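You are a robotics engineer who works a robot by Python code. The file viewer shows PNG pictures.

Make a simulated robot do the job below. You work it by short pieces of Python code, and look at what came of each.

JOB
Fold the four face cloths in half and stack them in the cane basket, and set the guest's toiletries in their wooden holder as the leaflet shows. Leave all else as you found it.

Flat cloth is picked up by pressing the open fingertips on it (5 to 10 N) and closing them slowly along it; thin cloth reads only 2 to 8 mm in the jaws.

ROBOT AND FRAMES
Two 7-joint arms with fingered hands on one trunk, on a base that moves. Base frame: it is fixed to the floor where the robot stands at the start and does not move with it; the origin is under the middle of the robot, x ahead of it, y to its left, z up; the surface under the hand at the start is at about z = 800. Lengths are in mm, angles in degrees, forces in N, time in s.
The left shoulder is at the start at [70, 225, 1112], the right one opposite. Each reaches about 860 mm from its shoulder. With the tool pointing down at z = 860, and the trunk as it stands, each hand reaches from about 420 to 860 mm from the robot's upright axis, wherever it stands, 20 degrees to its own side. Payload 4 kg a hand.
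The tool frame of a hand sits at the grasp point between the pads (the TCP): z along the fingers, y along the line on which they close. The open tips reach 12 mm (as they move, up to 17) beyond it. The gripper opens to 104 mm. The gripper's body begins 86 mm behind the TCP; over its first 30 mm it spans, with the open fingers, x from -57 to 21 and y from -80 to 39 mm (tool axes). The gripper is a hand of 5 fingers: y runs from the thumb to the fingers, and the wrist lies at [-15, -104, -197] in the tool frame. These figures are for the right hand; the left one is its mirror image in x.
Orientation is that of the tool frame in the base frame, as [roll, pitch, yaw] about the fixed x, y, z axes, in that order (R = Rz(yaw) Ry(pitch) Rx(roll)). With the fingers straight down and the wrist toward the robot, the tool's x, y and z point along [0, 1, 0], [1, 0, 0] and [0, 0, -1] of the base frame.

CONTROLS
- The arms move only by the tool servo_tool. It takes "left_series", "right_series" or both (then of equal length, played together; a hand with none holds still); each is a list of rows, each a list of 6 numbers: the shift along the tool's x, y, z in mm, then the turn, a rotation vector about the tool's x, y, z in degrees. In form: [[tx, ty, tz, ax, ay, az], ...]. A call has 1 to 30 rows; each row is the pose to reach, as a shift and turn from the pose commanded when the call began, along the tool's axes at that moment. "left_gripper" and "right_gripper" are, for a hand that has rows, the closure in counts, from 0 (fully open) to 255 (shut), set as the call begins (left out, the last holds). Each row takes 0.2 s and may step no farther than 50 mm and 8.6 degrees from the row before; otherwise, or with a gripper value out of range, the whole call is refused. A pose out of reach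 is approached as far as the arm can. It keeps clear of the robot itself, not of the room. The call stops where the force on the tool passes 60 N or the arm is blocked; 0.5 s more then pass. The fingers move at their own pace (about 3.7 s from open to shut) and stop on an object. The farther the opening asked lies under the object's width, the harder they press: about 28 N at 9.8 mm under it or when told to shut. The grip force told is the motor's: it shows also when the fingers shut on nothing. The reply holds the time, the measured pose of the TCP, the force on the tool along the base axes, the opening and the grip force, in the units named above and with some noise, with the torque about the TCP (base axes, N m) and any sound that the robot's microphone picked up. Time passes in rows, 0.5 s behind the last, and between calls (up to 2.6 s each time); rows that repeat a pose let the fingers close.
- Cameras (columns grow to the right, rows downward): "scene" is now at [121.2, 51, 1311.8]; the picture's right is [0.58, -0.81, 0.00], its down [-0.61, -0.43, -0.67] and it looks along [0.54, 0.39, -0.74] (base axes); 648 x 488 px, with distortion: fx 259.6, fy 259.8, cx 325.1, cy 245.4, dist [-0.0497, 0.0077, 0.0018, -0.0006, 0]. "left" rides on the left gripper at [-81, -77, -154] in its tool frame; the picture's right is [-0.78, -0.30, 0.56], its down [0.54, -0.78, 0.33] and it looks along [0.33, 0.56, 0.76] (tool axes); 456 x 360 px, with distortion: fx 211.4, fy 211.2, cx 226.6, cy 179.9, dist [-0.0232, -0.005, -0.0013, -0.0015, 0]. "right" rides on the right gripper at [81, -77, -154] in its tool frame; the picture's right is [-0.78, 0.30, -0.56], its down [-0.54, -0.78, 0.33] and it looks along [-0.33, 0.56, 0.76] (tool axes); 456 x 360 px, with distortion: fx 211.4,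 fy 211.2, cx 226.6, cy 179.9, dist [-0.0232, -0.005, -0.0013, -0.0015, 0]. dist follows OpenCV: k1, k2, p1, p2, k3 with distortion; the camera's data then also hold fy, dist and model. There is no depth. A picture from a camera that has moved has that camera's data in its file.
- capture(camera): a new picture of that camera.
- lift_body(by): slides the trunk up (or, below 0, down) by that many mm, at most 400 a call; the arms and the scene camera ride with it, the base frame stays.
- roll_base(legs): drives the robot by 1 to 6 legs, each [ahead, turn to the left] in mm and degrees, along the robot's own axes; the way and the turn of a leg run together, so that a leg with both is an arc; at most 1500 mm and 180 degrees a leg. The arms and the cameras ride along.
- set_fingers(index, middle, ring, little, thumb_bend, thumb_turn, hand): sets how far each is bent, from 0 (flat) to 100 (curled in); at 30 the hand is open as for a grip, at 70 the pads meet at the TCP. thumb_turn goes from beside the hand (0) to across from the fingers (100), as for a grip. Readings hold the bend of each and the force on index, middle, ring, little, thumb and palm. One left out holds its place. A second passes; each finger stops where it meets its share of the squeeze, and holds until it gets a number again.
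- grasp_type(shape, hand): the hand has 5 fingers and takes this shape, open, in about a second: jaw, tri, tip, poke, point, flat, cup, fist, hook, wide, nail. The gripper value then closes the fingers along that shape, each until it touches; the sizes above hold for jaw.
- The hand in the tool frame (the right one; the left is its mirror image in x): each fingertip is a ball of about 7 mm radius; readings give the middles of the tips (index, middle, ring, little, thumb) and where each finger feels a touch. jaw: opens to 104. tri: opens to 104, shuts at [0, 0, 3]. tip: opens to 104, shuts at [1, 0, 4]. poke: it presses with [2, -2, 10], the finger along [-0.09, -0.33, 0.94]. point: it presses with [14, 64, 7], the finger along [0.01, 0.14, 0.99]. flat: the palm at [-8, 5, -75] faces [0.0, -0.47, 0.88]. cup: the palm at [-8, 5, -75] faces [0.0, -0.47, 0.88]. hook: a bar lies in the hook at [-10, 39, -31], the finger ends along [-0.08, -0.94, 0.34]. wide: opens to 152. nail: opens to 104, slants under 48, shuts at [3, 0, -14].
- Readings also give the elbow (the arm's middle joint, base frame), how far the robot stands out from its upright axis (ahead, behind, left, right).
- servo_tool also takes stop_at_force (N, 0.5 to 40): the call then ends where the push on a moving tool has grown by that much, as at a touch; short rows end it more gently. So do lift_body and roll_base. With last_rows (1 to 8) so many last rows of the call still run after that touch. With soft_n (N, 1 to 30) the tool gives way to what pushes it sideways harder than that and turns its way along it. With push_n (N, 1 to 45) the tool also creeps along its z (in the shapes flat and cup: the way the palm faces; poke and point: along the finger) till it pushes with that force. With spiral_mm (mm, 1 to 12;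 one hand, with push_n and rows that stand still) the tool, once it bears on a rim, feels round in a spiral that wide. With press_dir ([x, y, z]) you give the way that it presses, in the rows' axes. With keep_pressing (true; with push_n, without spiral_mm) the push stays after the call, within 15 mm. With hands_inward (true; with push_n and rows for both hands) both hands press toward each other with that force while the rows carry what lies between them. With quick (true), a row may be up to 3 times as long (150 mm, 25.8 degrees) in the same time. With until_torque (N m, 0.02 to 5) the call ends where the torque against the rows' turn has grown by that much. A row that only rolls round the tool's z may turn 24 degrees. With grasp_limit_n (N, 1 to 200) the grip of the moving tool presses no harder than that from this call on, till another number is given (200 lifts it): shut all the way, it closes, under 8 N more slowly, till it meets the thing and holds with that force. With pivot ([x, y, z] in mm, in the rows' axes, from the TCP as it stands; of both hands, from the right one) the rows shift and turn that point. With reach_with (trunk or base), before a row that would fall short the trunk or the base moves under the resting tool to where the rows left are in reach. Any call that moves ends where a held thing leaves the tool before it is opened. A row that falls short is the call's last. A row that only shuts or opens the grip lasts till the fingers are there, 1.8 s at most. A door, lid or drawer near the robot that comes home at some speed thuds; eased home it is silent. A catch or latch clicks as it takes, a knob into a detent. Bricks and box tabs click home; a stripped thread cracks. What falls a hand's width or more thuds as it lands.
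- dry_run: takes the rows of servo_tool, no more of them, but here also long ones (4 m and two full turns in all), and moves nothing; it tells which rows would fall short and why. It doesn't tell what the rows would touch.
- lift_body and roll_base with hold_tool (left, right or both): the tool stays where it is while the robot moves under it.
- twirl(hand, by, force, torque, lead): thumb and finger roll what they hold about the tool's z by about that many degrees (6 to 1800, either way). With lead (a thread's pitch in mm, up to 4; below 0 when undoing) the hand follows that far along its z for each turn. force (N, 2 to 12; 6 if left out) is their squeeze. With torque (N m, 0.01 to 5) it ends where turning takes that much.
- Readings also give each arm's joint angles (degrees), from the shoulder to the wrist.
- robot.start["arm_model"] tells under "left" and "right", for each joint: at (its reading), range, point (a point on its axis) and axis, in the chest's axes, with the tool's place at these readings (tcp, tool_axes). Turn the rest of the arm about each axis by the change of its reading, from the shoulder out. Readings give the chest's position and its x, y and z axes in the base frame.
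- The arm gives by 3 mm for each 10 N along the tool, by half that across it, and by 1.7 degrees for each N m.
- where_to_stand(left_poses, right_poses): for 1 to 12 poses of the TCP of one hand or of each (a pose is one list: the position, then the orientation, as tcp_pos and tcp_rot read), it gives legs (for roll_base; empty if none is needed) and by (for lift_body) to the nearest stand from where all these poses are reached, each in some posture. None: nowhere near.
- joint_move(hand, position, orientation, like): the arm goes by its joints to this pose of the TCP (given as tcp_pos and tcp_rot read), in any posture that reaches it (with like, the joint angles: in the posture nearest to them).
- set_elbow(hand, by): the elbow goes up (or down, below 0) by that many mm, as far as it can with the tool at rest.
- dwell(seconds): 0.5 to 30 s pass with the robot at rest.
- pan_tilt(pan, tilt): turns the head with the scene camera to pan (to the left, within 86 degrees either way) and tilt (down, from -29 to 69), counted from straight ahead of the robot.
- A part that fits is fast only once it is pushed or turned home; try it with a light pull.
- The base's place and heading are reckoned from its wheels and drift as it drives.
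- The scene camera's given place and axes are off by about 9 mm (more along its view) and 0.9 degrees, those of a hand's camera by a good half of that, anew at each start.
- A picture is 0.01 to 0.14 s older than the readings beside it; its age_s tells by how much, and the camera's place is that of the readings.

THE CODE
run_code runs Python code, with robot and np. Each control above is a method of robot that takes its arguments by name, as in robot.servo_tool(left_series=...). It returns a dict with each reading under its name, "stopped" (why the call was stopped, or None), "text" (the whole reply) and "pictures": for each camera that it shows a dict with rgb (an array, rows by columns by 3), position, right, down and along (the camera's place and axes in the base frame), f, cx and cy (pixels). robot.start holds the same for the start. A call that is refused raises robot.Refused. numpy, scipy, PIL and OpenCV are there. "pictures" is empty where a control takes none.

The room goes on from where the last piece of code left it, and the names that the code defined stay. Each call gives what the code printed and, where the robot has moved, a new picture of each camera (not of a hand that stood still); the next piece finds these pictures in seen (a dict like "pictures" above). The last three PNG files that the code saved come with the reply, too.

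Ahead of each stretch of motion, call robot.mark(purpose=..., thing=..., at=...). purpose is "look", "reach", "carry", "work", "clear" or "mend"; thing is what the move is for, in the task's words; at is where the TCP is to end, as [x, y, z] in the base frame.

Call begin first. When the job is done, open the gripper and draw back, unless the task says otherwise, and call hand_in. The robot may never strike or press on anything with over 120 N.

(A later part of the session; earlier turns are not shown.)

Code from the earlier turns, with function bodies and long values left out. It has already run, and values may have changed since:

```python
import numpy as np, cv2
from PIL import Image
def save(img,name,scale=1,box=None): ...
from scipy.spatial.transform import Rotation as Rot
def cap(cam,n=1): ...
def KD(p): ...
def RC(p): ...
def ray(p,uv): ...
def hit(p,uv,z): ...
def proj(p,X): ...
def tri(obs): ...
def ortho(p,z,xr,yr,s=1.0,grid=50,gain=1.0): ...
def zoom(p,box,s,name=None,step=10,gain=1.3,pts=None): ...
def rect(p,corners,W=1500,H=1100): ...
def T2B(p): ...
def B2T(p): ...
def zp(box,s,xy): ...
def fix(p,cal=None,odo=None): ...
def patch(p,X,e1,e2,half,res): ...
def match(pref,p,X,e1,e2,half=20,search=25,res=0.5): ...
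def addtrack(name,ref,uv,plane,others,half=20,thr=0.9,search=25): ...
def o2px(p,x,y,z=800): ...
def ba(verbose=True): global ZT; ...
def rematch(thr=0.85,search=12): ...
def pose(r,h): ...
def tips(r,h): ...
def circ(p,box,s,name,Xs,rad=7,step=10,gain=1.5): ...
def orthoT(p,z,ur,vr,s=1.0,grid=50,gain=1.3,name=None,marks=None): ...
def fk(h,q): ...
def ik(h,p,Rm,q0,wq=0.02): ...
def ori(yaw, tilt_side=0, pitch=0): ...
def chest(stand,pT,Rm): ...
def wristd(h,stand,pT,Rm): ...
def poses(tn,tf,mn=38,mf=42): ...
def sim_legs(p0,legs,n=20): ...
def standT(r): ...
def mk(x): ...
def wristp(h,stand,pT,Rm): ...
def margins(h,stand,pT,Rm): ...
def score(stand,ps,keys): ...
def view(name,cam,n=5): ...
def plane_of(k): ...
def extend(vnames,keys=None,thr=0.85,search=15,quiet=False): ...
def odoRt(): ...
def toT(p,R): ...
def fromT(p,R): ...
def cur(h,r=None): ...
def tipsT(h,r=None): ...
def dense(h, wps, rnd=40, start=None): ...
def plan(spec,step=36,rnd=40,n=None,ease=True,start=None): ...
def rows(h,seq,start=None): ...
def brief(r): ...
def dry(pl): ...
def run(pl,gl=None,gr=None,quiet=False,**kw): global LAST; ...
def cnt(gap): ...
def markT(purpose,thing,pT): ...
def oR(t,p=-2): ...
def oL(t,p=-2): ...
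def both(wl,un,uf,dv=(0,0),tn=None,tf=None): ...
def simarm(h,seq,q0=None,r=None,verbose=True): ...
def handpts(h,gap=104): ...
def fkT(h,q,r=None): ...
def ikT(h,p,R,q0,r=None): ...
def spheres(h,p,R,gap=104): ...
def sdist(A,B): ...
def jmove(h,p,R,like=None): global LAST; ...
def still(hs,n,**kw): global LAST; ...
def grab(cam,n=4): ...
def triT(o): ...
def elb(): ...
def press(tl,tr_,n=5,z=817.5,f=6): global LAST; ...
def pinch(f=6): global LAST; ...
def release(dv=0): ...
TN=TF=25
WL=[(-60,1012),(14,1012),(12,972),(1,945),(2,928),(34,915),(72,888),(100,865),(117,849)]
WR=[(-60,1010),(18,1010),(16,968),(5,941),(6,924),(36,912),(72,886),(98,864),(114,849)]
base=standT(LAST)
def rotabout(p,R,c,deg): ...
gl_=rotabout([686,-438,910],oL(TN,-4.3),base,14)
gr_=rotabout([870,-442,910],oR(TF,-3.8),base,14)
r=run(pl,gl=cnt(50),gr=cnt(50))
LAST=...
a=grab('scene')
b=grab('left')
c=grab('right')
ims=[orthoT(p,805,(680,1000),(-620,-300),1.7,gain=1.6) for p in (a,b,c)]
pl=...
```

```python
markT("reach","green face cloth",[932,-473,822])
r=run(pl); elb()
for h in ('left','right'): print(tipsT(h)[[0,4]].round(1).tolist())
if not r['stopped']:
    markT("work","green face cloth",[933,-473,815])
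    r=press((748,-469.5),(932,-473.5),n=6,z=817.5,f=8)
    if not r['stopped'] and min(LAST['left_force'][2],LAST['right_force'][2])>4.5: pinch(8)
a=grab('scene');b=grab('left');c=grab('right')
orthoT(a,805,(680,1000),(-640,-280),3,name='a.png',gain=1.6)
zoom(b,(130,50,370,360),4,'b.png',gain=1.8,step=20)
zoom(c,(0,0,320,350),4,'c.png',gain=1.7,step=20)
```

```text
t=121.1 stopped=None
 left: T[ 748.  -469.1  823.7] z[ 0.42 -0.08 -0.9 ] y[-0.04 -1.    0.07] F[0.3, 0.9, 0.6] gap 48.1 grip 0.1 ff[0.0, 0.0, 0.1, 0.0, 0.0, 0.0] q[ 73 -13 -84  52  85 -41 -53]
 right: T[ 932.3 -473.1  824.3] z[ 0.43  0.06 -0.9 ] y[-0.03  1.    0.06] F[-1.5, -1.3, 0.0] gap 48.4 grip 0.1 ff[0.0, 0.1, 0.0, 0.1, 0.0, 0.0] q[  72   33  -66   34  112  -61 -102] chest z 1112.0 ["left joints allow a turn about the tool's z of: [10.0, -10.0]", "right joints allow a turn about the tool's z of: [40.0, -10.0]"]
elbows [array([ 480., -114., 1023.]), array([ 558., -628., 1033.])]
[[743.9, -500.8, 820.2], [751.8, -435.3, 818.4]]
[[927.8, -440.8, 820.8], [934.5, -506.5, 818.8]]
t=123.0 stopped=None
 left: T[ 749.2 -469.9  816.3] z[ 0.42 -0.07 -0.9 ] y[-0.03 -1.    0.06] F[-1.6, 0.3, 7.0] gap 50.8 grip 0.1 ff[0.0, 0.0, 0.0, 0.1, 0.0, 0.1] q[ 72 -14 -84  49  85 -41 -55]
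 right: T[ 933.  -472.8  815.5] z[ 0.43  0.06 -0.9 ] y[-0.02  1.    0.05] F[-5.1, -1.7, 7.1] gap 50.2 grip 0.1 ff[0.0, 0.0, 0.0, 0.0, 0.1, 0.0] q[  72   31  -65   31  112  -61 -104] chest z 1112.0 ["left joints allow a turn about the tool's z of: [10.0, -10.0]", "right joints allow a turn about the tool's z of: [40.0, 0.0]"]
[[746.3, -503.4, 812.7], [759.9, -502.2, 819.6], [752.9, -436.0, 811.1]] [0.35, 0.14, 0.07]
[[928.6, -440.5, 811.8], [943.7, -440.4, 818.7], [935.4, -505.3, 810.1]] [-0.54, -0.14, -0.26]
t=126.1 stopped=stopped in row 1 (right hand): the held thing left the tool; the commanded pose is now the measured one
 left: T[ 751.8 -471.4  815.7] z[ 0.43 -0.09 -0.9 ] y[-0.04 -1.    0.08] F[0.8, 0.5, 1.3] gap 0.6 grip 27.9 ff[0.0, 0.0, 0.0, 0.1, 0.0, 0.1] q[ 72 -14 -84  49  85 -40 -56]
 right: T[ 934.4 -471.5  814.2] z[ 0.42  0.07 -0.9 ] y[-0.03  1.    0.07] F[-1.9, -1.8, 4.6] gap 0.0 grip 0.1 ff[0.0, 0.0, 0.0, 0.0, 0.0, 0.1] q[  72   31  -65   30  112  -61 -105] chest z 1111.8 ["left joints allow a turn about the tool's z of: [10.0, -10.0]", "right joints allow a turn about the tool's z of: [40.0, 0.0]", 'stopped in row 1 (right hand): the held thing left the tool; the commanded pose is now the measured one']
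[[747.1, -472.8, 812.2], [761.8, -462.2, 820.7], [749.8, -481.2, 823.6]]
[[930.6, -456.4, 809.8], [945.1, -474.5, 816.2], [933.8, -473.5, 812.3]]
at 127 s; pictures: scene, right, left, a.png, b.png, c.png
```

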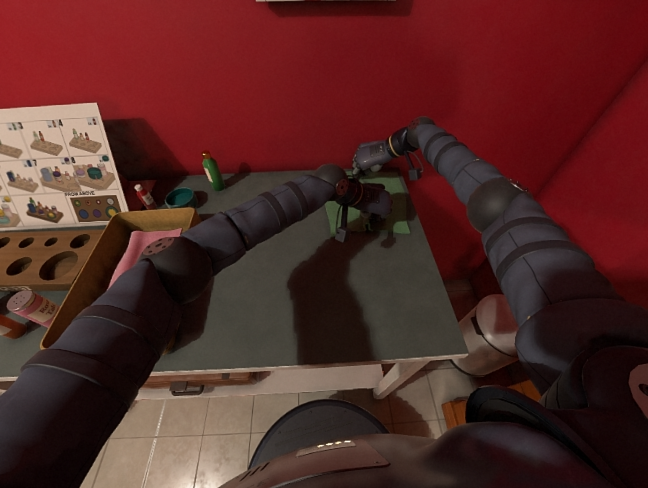

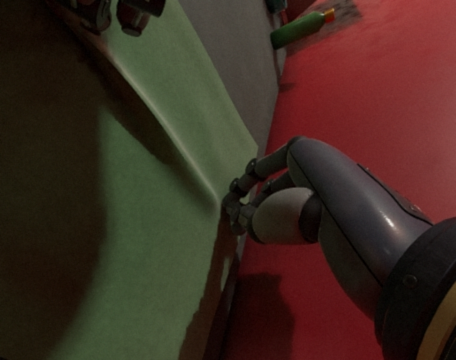

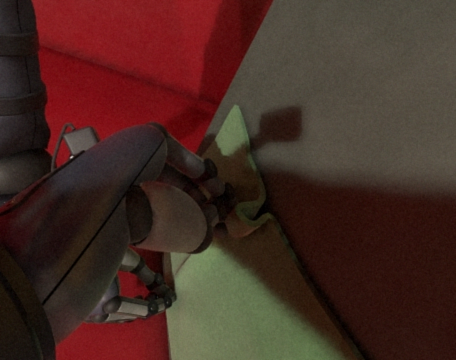

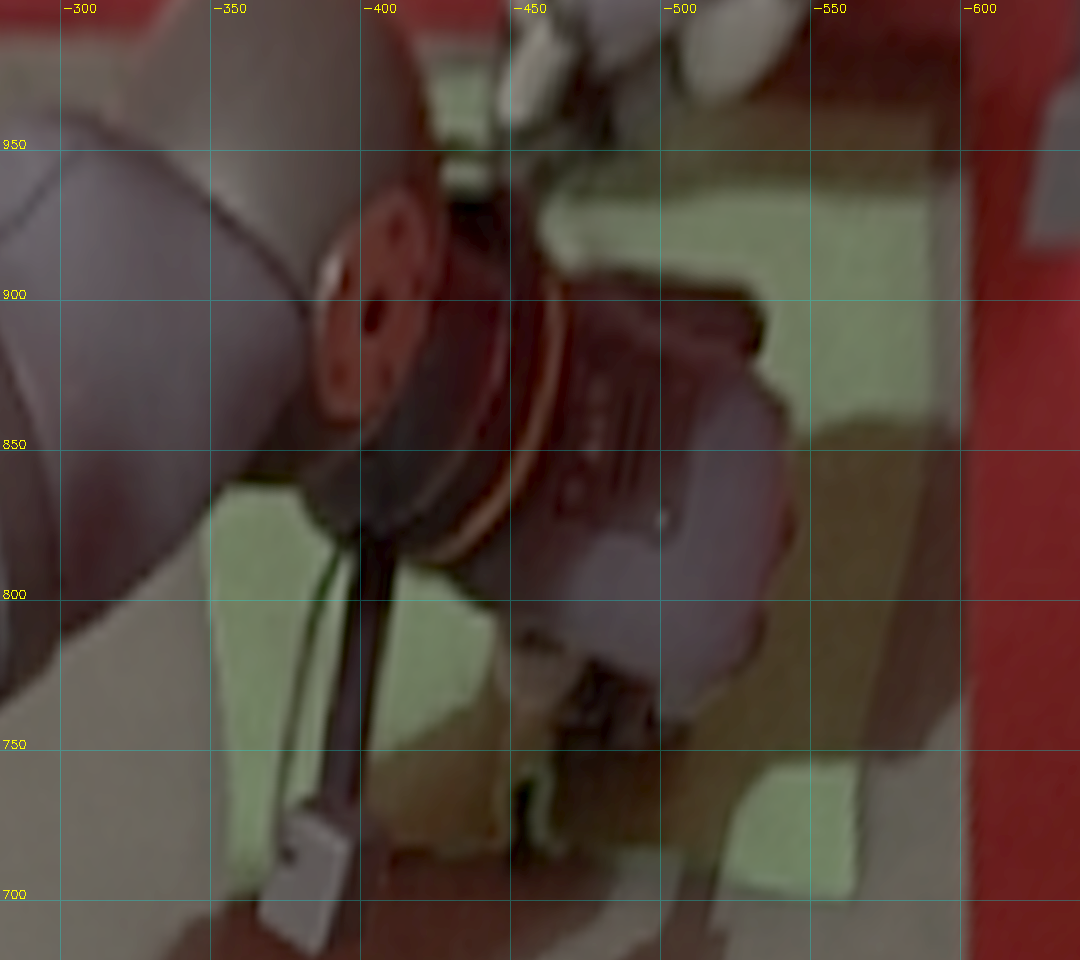

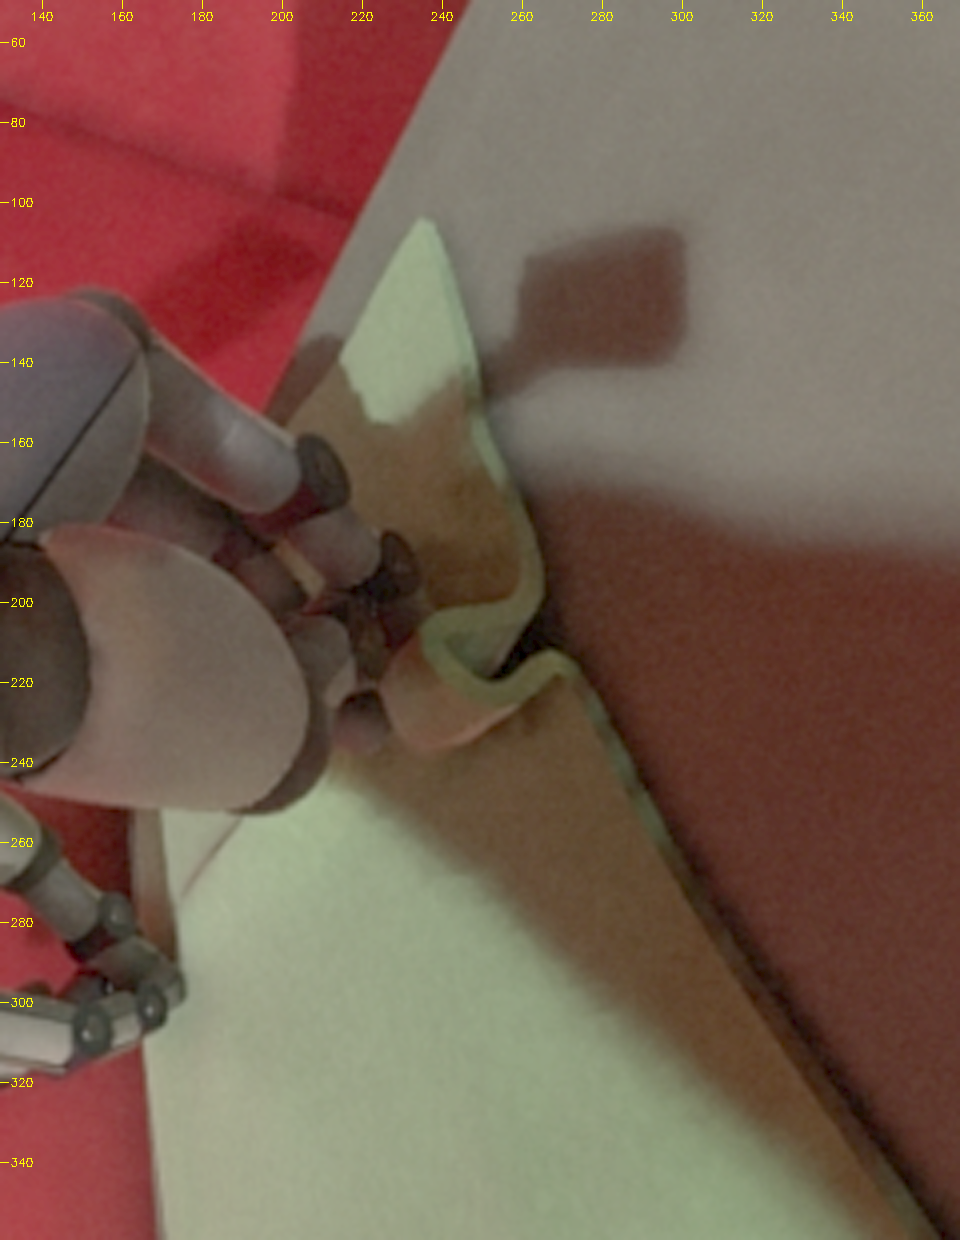

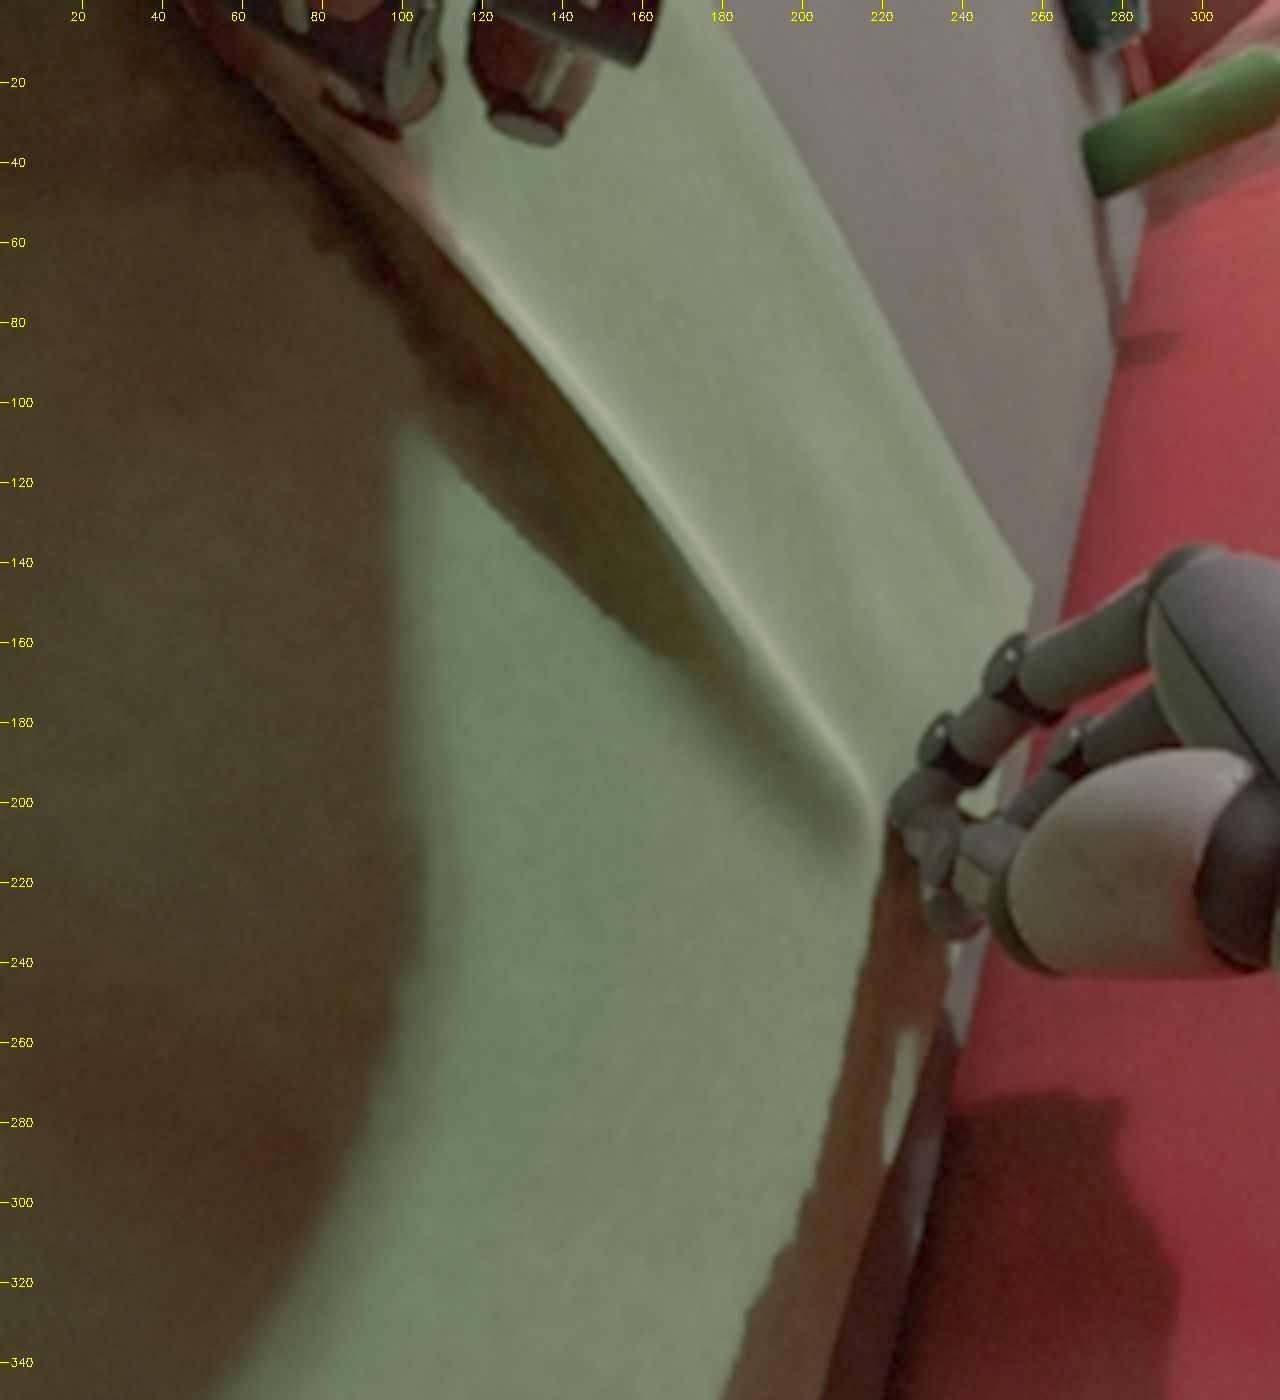

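```python
markT("mend","green face cloth",[932,-468,835])
pl={'left':[(np.array([750,-471,z]),oL(TN,-4.3)) for z in (822,830,836,838,838,838,838,838)],'right':[(np.array([932,-470,z]),oR(TF,-3)) for z in (822,830,834,834,834,834,834,834)]}
r=run(pl,gr=cnt(68))
for h in ('left','right'): print(tipsT(h).round(1).tolist())
a=grab('scene');b=grab('left');c=grab('right')
ims=[orthoT(p,805,(680,1000),(-620,-300),1.7,gain=1.6) for p in (a,b,c)]
Image.fromarray(np.hstack(ims)).save('a.png')
zoom(b,(130,50,370,360),4,'b.png',gain=1.8,step=20)
zoom(c,(0,0,320,350),4,'c.png',gain=1.7,step=20)
```

```text
t=129.0 stopped=None
 left: T[ 750.9 -471.4  836.9] z[ 0.42 -0.08 -0.9 ] y[-0.04 -1.    0.07] F[-0.1, 0.6, -1.1] gap 0.0 grip 28.3 ff[0.0, 0.1, 0.0, 0.1, 0.0, 0.1] q[ 74 -14 -83  51  84 -43 -53]
 right: T[ 933.2 -468.6  830.5] z[ 0.42  0.05 -0.91] y[-0.02  1.    0.04] F[-3.2, -1.6, -1.6] gap 67.3 grip 0.0 ff[0.1, 0.0, 0.0, 0.0, 0.0, 0.1] q[ 73  32 -66  35 110 -61 -99] chest z 1112.0 ["left joints allow a turn about the tool's z of: [10.0, -10.0]", "right joints allow a turn about the tool's z of: [40.0, -10.0]"]
[[744.9, -472.1, 833.4], [759.3, -461.0, 842.5], [776.6, -470.8, 848.6], [784.3, -472.8, 865.9], [747.6, -480.1, 842.8]]
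[[928.8, -427.5, 826.5], [943.9, -427.3, 833.6], [957.6, -427.2, 842.2], [965.6, -425.1, 861.1], [935.7, -509.8, 825.7]]
at 129 s; pictures: scene, right, left, a.png, b.png, c.png
```

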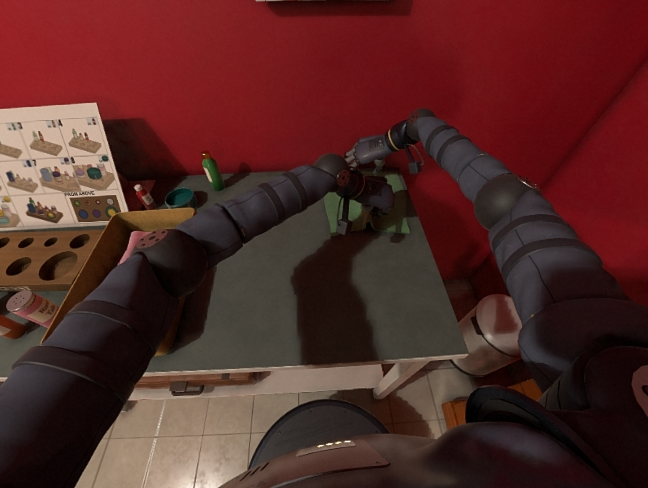

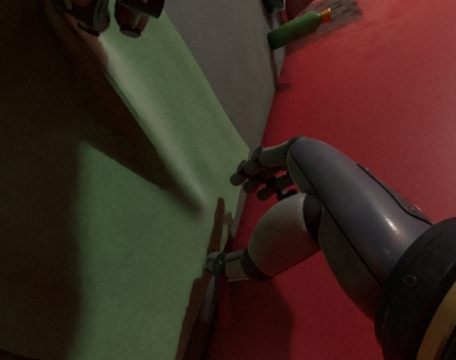

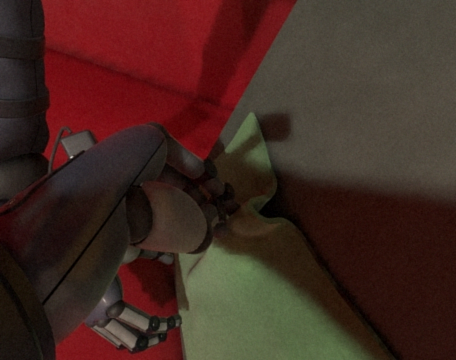

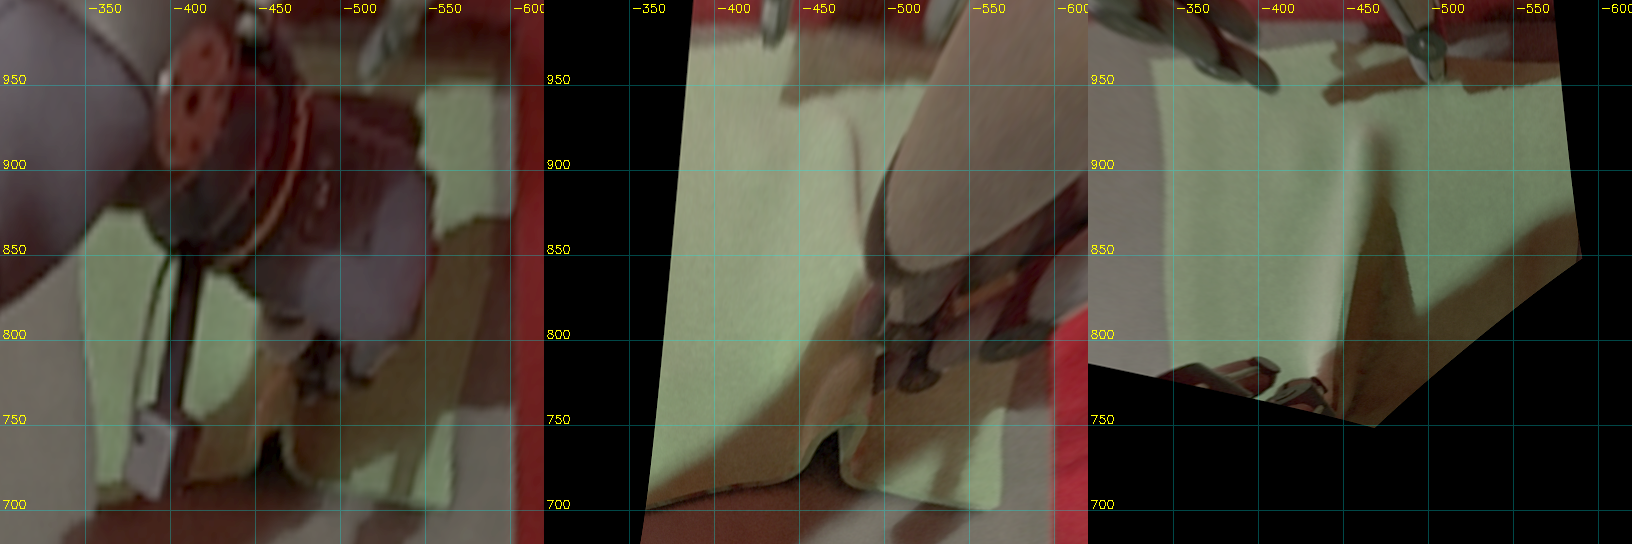

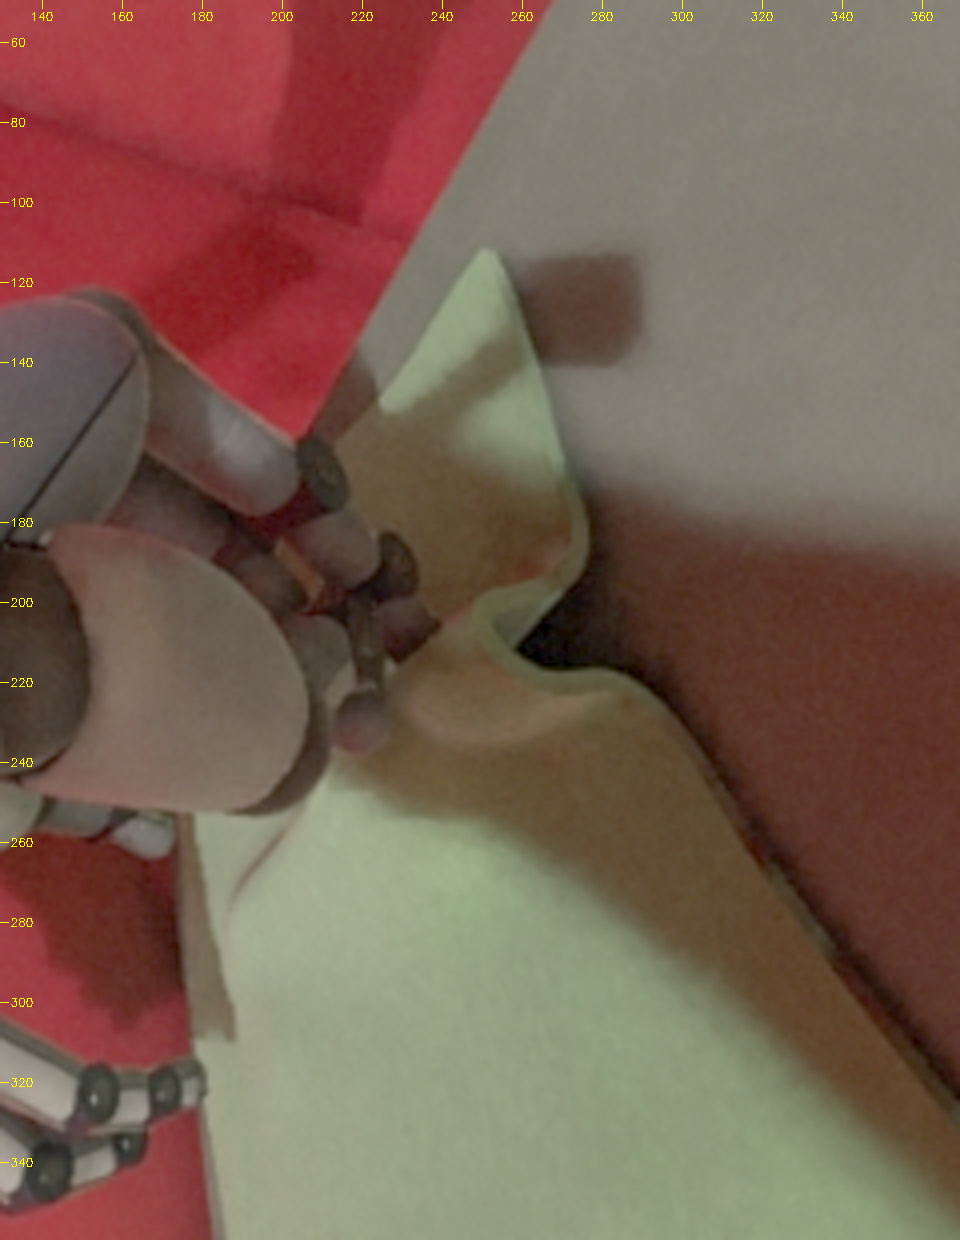

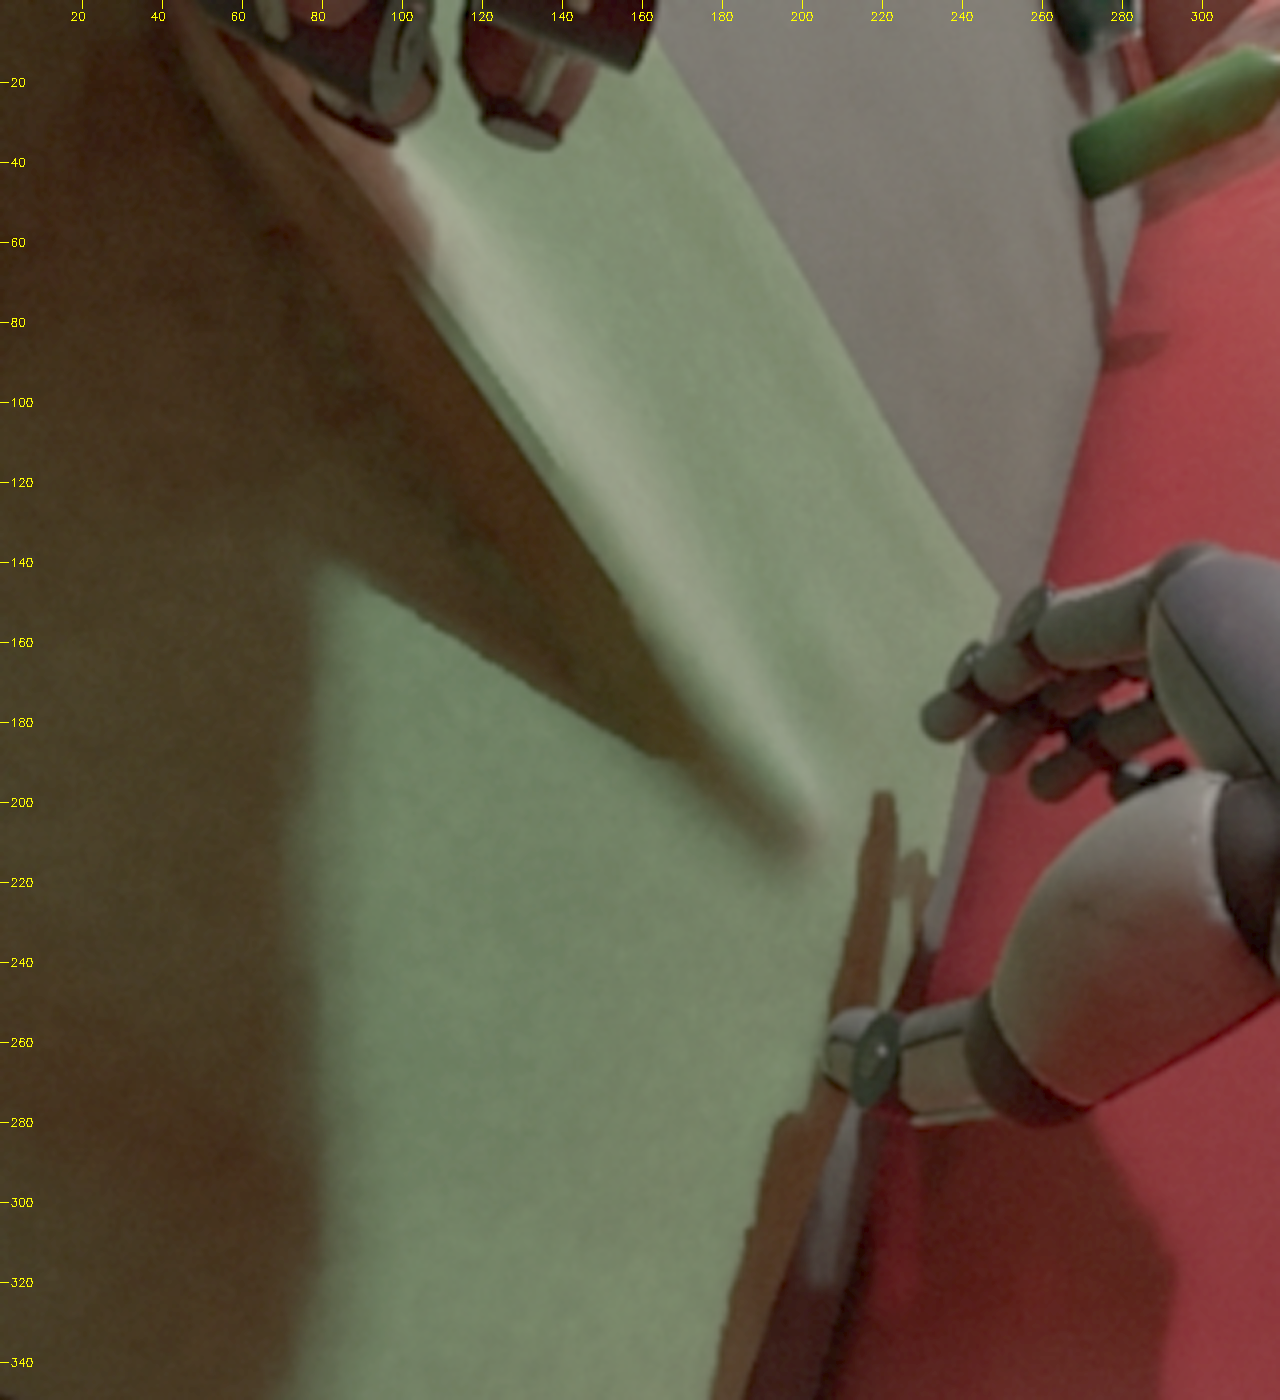

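```python
markT("mend","green face cloth",[932,-473,815])
pl={'left':[(np.array([748,v,z]),oL(TN,-2)) for v,z in ((-470,843),(-466,845),(-462,845),(-458,845),(-456,845),(-455,845),(-455,845),(-455,841),(-455,832),(-455,824))],
'right':[(np.array([931,v,z]),oR(TF,-3)) for v,z in ((-470,830),(-471,830),(-472,830),(-473,830),(-473,830),(-473,830),(-473,830),(-473,828),(-473,826),(-473,824))]}
r=run(pl,gl=cnt(60))
if not r['stopped']:
    r=press((748,-455),(931,-473),n=5,z=818,f=6)
    if not r['stopped']:
        LAST=robot.servo_tool(left_series=[[0,0,0,0,0,0]]*2,right_series=[[0,0,0,0,0,0]]*2,left_gripper=cnt(17),right_gripper=cnt(17),push_n=6); brief(LAST)
for h in ('left','right'): print(tipsT(h).round(1).tolist())
a=grab('scene');b=grab('left');c=grab('right')
ims=[orthoT(p,805,(680,1000),(-620,-300),1.7,gain=1.6) for p in (a,b,c)]
Image.fromarray(np.hstack(ims)).save('a.png')
zoom(b,(130,50,370,360),4,'b.png',gain=1.8,step=20)
zoom(c,(0,0,320,350),4,'c.png',gain=1.7,step=20)
```

```text
t=131.5 stopped=None
 left: T[ 747.9 -454.9  824.3] z[ 0.42 -0.03 -0.91] y[-0.01 -1.    0.03] F[0.6, -0.2, 0.4] gap 58.6 grip 0.1 ff[0.0, 0.1, 0.2, 0.0, 0.1, 0.1] q[ 74 -12 -85  54  81 -43 -49]
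 right: T[ 930.6 -473.1  824.6] z[ 0.43  0.05 -0.9 ] y[-0.02  1.    0.05] F[-1.1, -2.0, -1.0] gap 67.3 grip 0.1 ff[0.0, 0.1, 0.0, 0.0, 0.0, 0.1] q[  72   34  -65   36  110  -60 -100] chest z 1112.0 ["left joints allow a turn about the tool's z of: [20.0, -80.0]", "right joints allow a turn about the tool's z of: [40.0, -10.0]"]
t=133.0 stopped=None
 left: T[ 749.3 -455.6  815.7] z[ 0.42 -0.04 -0.91] y[-0.01 -1.    0.03] F[-1.6, 0.8, 4.9] gap 59.4 grip 0.0 ff[0.0, 0.0, 0.1, 0.0, 0.0, 0.0] q[ 73 -12 -84  52  81 -42 -51]
 right: T[ 932.6 -472.1  814.6] z[ 0.43  0.05 -0.9 ] y[-0.02  1.    0.05] F[-2.2, -1.9, 4.4] gap 66.7 grip 0.0 ff[0.1, 0.1, 0.1, 0.0, 0.0, 0.1] q[  72   32  -64   33  110  -60 -102] chest z 1112.0 ["left joints allow a turn about the tool's z of: [10.0, -80.0]", "right joints allow a turn about the tool's z of: [40.0, -10.0]"]
[[745.7, -493.4, 811.6], [760.5, -492.1, 818.3], [751.6, -417.7, 812.3]] [0.06, -0.09, 0.1]
[[928.3, -431.1, 810.7], [943.3, -430.9, 818.1], [935.1, -513.3, 809.7]] [-0.26, -0.07, -0.05]
t=135.5 stopped=None
 left: T[ 749.5 -457.1  815.9] z[ 0.42 -0.04 -0.91] y[-0.01 -1.    0.04] F[-1.1, -1.3, 10.0] gap 11.0 grip 1.3 ff[0.1, 0.0, 0.0, 0.0, 0.0, 0.1] q[ 72 -13 -84  52  82 -42 -52]
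 right: T[ 934.  -469.7  815.4] z[ 0.43  0.06 -0.9 ] y[-0.02  1.    0.05] F[-1.0, 0.9, 3.7] gap 0.3 grip 1.1 ff[0.0, 0.0, 0.0, 0.0, 0.1, 0.1] q[  72   31  -64   31  110  -61 -103] chest z 1112.0 ["left joints allow a turn about the tool's z of: [10.0, -80.0]", "right joints allow a turn about the tool's z of: [40.0, 0.0]"]
[[745.2, -476.3, 811.0], [759.7, -464.3, 816.7], [774.0, -464.5, 826.9], [783.4, -466.2, 845.2], [748.2, -448.6, 813.1]]
[[929.4, -468.8, 809.4], [945.3, -470.3, 817.3], [958.9, -469.7, 827.4], [966.8, -468.5, 845.0], [935.6, -487.7, 812.3]]
at 136 s; pictures: scene, right, left, a.png, b.png, c.png
```

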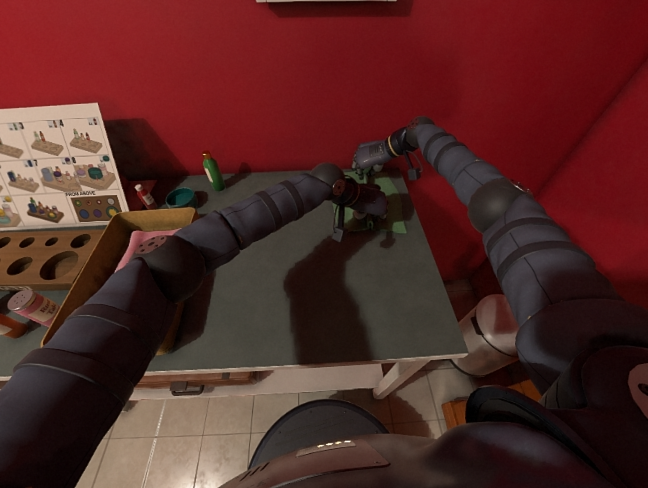

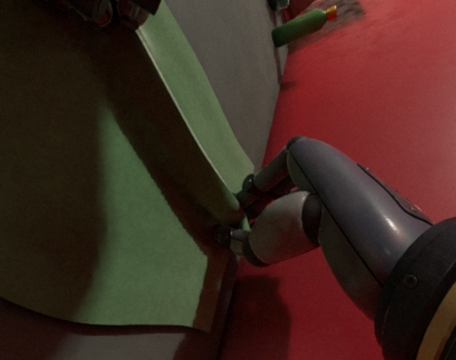

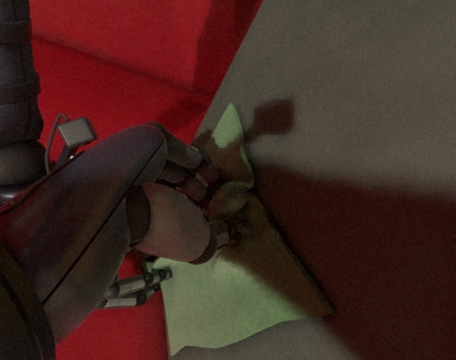

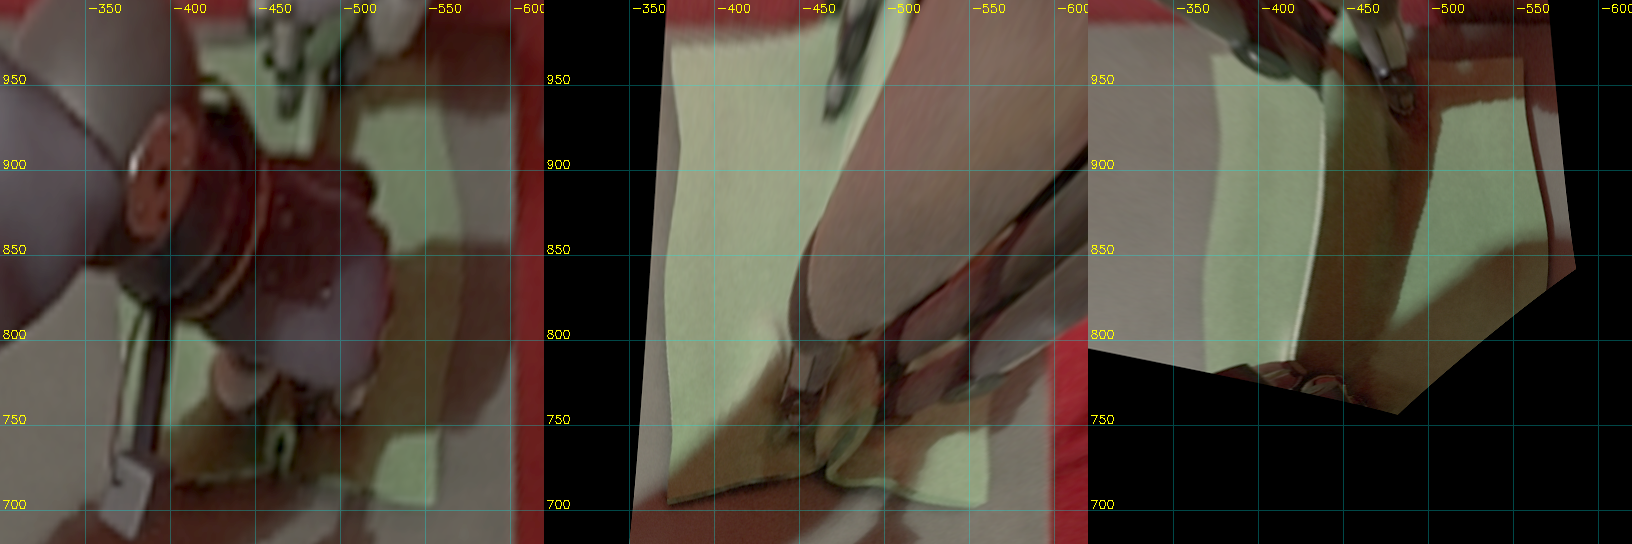

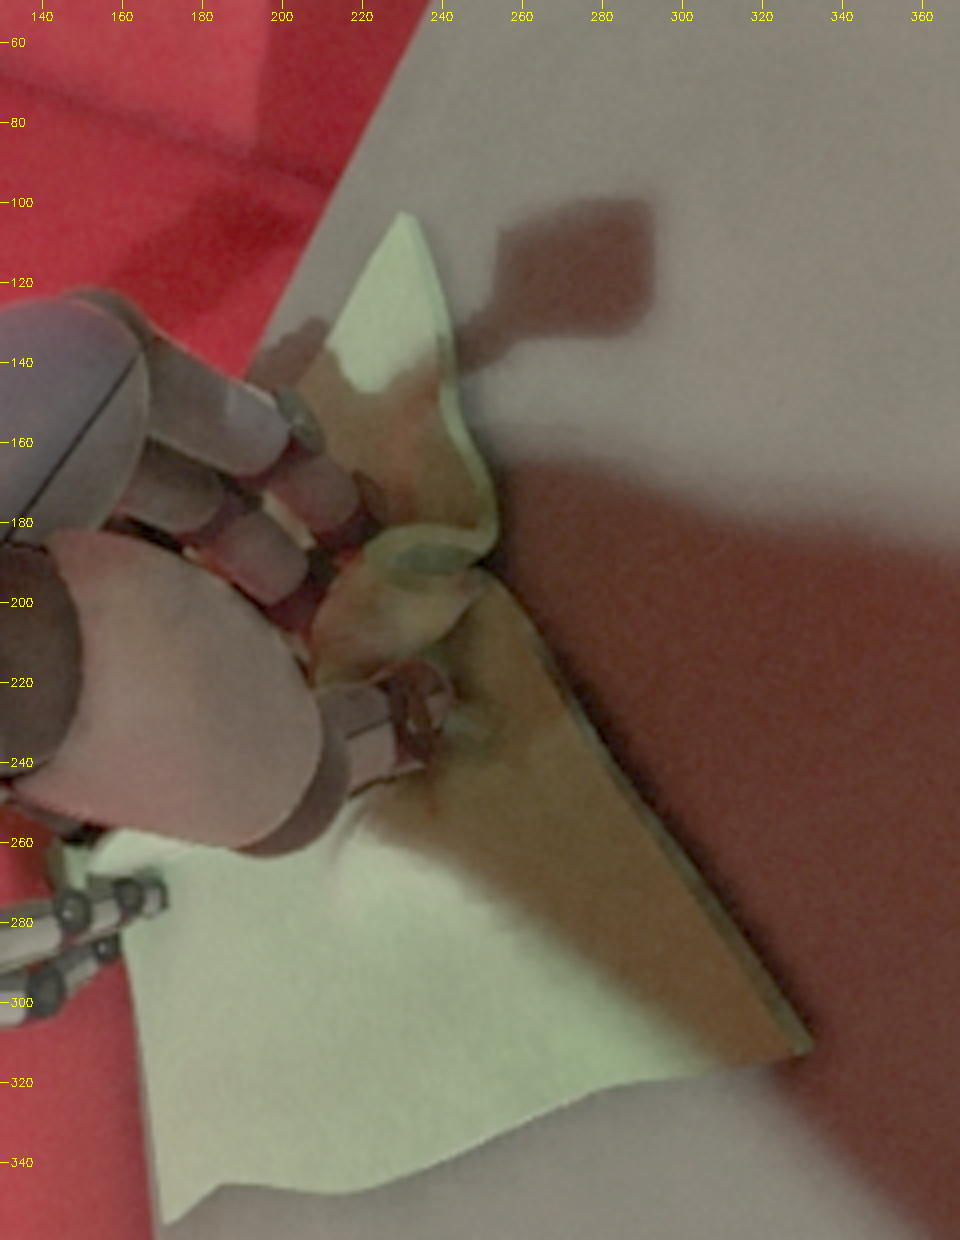

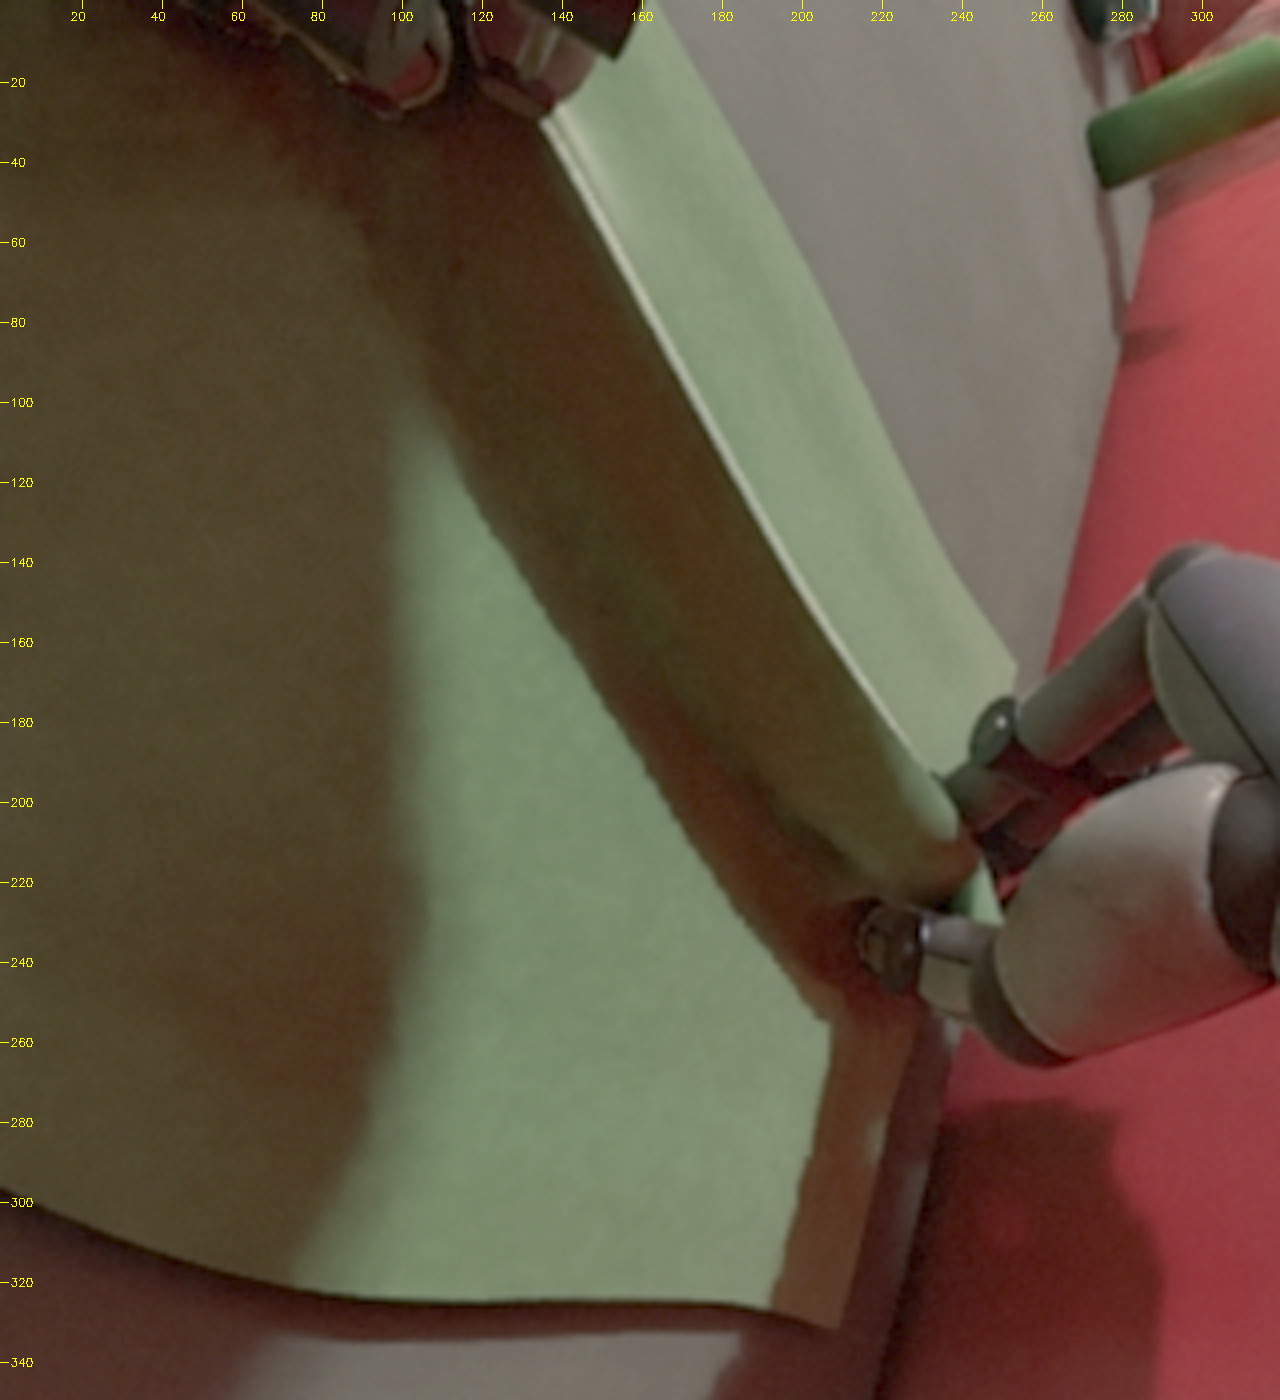

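```python
markT("work","green face cloth",[925,-470,850])
pl={}
for h in ('left','right'):
    p,R=cur(h); pl[h]=[(p+[0,0,dz],R) for dz in (3,5,6,6,6,6,6,6)]
r=run(pl,gl=255,gr=255,grasp_limit_n=15)
for h in ('left','right'): print(tipsT(h).round(1).tolist())
if not r['stopped']:
    pl={}
    for h in ('left','right'):
        p,R=cur(h); pl[h]=[(p+[-du,0,dz],R) for du,dz in ((0,8),(3,22),(6,34))]
    r=run(pl)
```

```text
t=137.6 stopped=None
 left: T[ 751.2 -455.5  816.8] z[ 0.42 -0.03 -0.91] y[-0.01 -1.    0.03] F[1.5, -1.2, 1.8] gap 7.8 grip 14.7 ff[0.1, 0.0, 0.0, 0.0, 0.0, 0.0] q[ 73 -13 -84  52  82 -43 -51]
 right: T[ 934.9 -472.8  815.8] z[ 0.43  0.05 -0.9 ] y[-0.02  1.    0.05] F[-2.8, -0.5, -1.1] gap 0.0 grip 14.9 ff[0.0, 0.1, 0.0, 0.1, 0.0, 0.0] q[  72   31  -64   32  110  -61 -103] chest z 1112.0 ["left joints allow a turn about the tool's z of: [10.0, -80.0]", "right joints allow a turn about the tool's z of: [40.0, -10.0]"]
[[746.8, -469.3, 811.9], [761.5, -462.7, 817.5], [775.0, -461.1, 828.2], [784.7, -462.7, 846.4], [749.4, -451.5, 814.8]]
[[933.6, -472.2, 812.2], [946.2, -473.4, 817.6], [959.8, -472.8, 827.7], [967.8, -471.6, 845.3], [936.9, -487.7, 813.4]]
t=138.7 stopped=None
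 left: T[ 746.1 -454.8  849.9] z[ 0.42 -0.03 -0.91] y[-0.01 -1.    0.03] F[1.8, 0.3, 0.7] gap 7.8 grip 15.1 ff[0.0, 0.0, 0.0, 0.1, 0.1, 0.0] q[ 76 -11 -83  57  80 -46 -46]
 right: T[ 929.  -472.4  849.4] z[ 0.43  0.05 -0.9 ] y[-0.02  1.    0.05] F[-3.5, -0.4, -0.6] gap 0.0 grip 15.3 ff[0.1, 0.0, 0.0, 0.1, 0.1, 0.1] q[ 73  35 -64  40 108 -62 -96] chest z 1112.0 ["left joints allow a turn about the tool's z of: [20.0, -80.0]", "right joints allow a turn about the tool's z of: [40.0, -10.0]"]
at 139 s; pictures: scene, right, left
```

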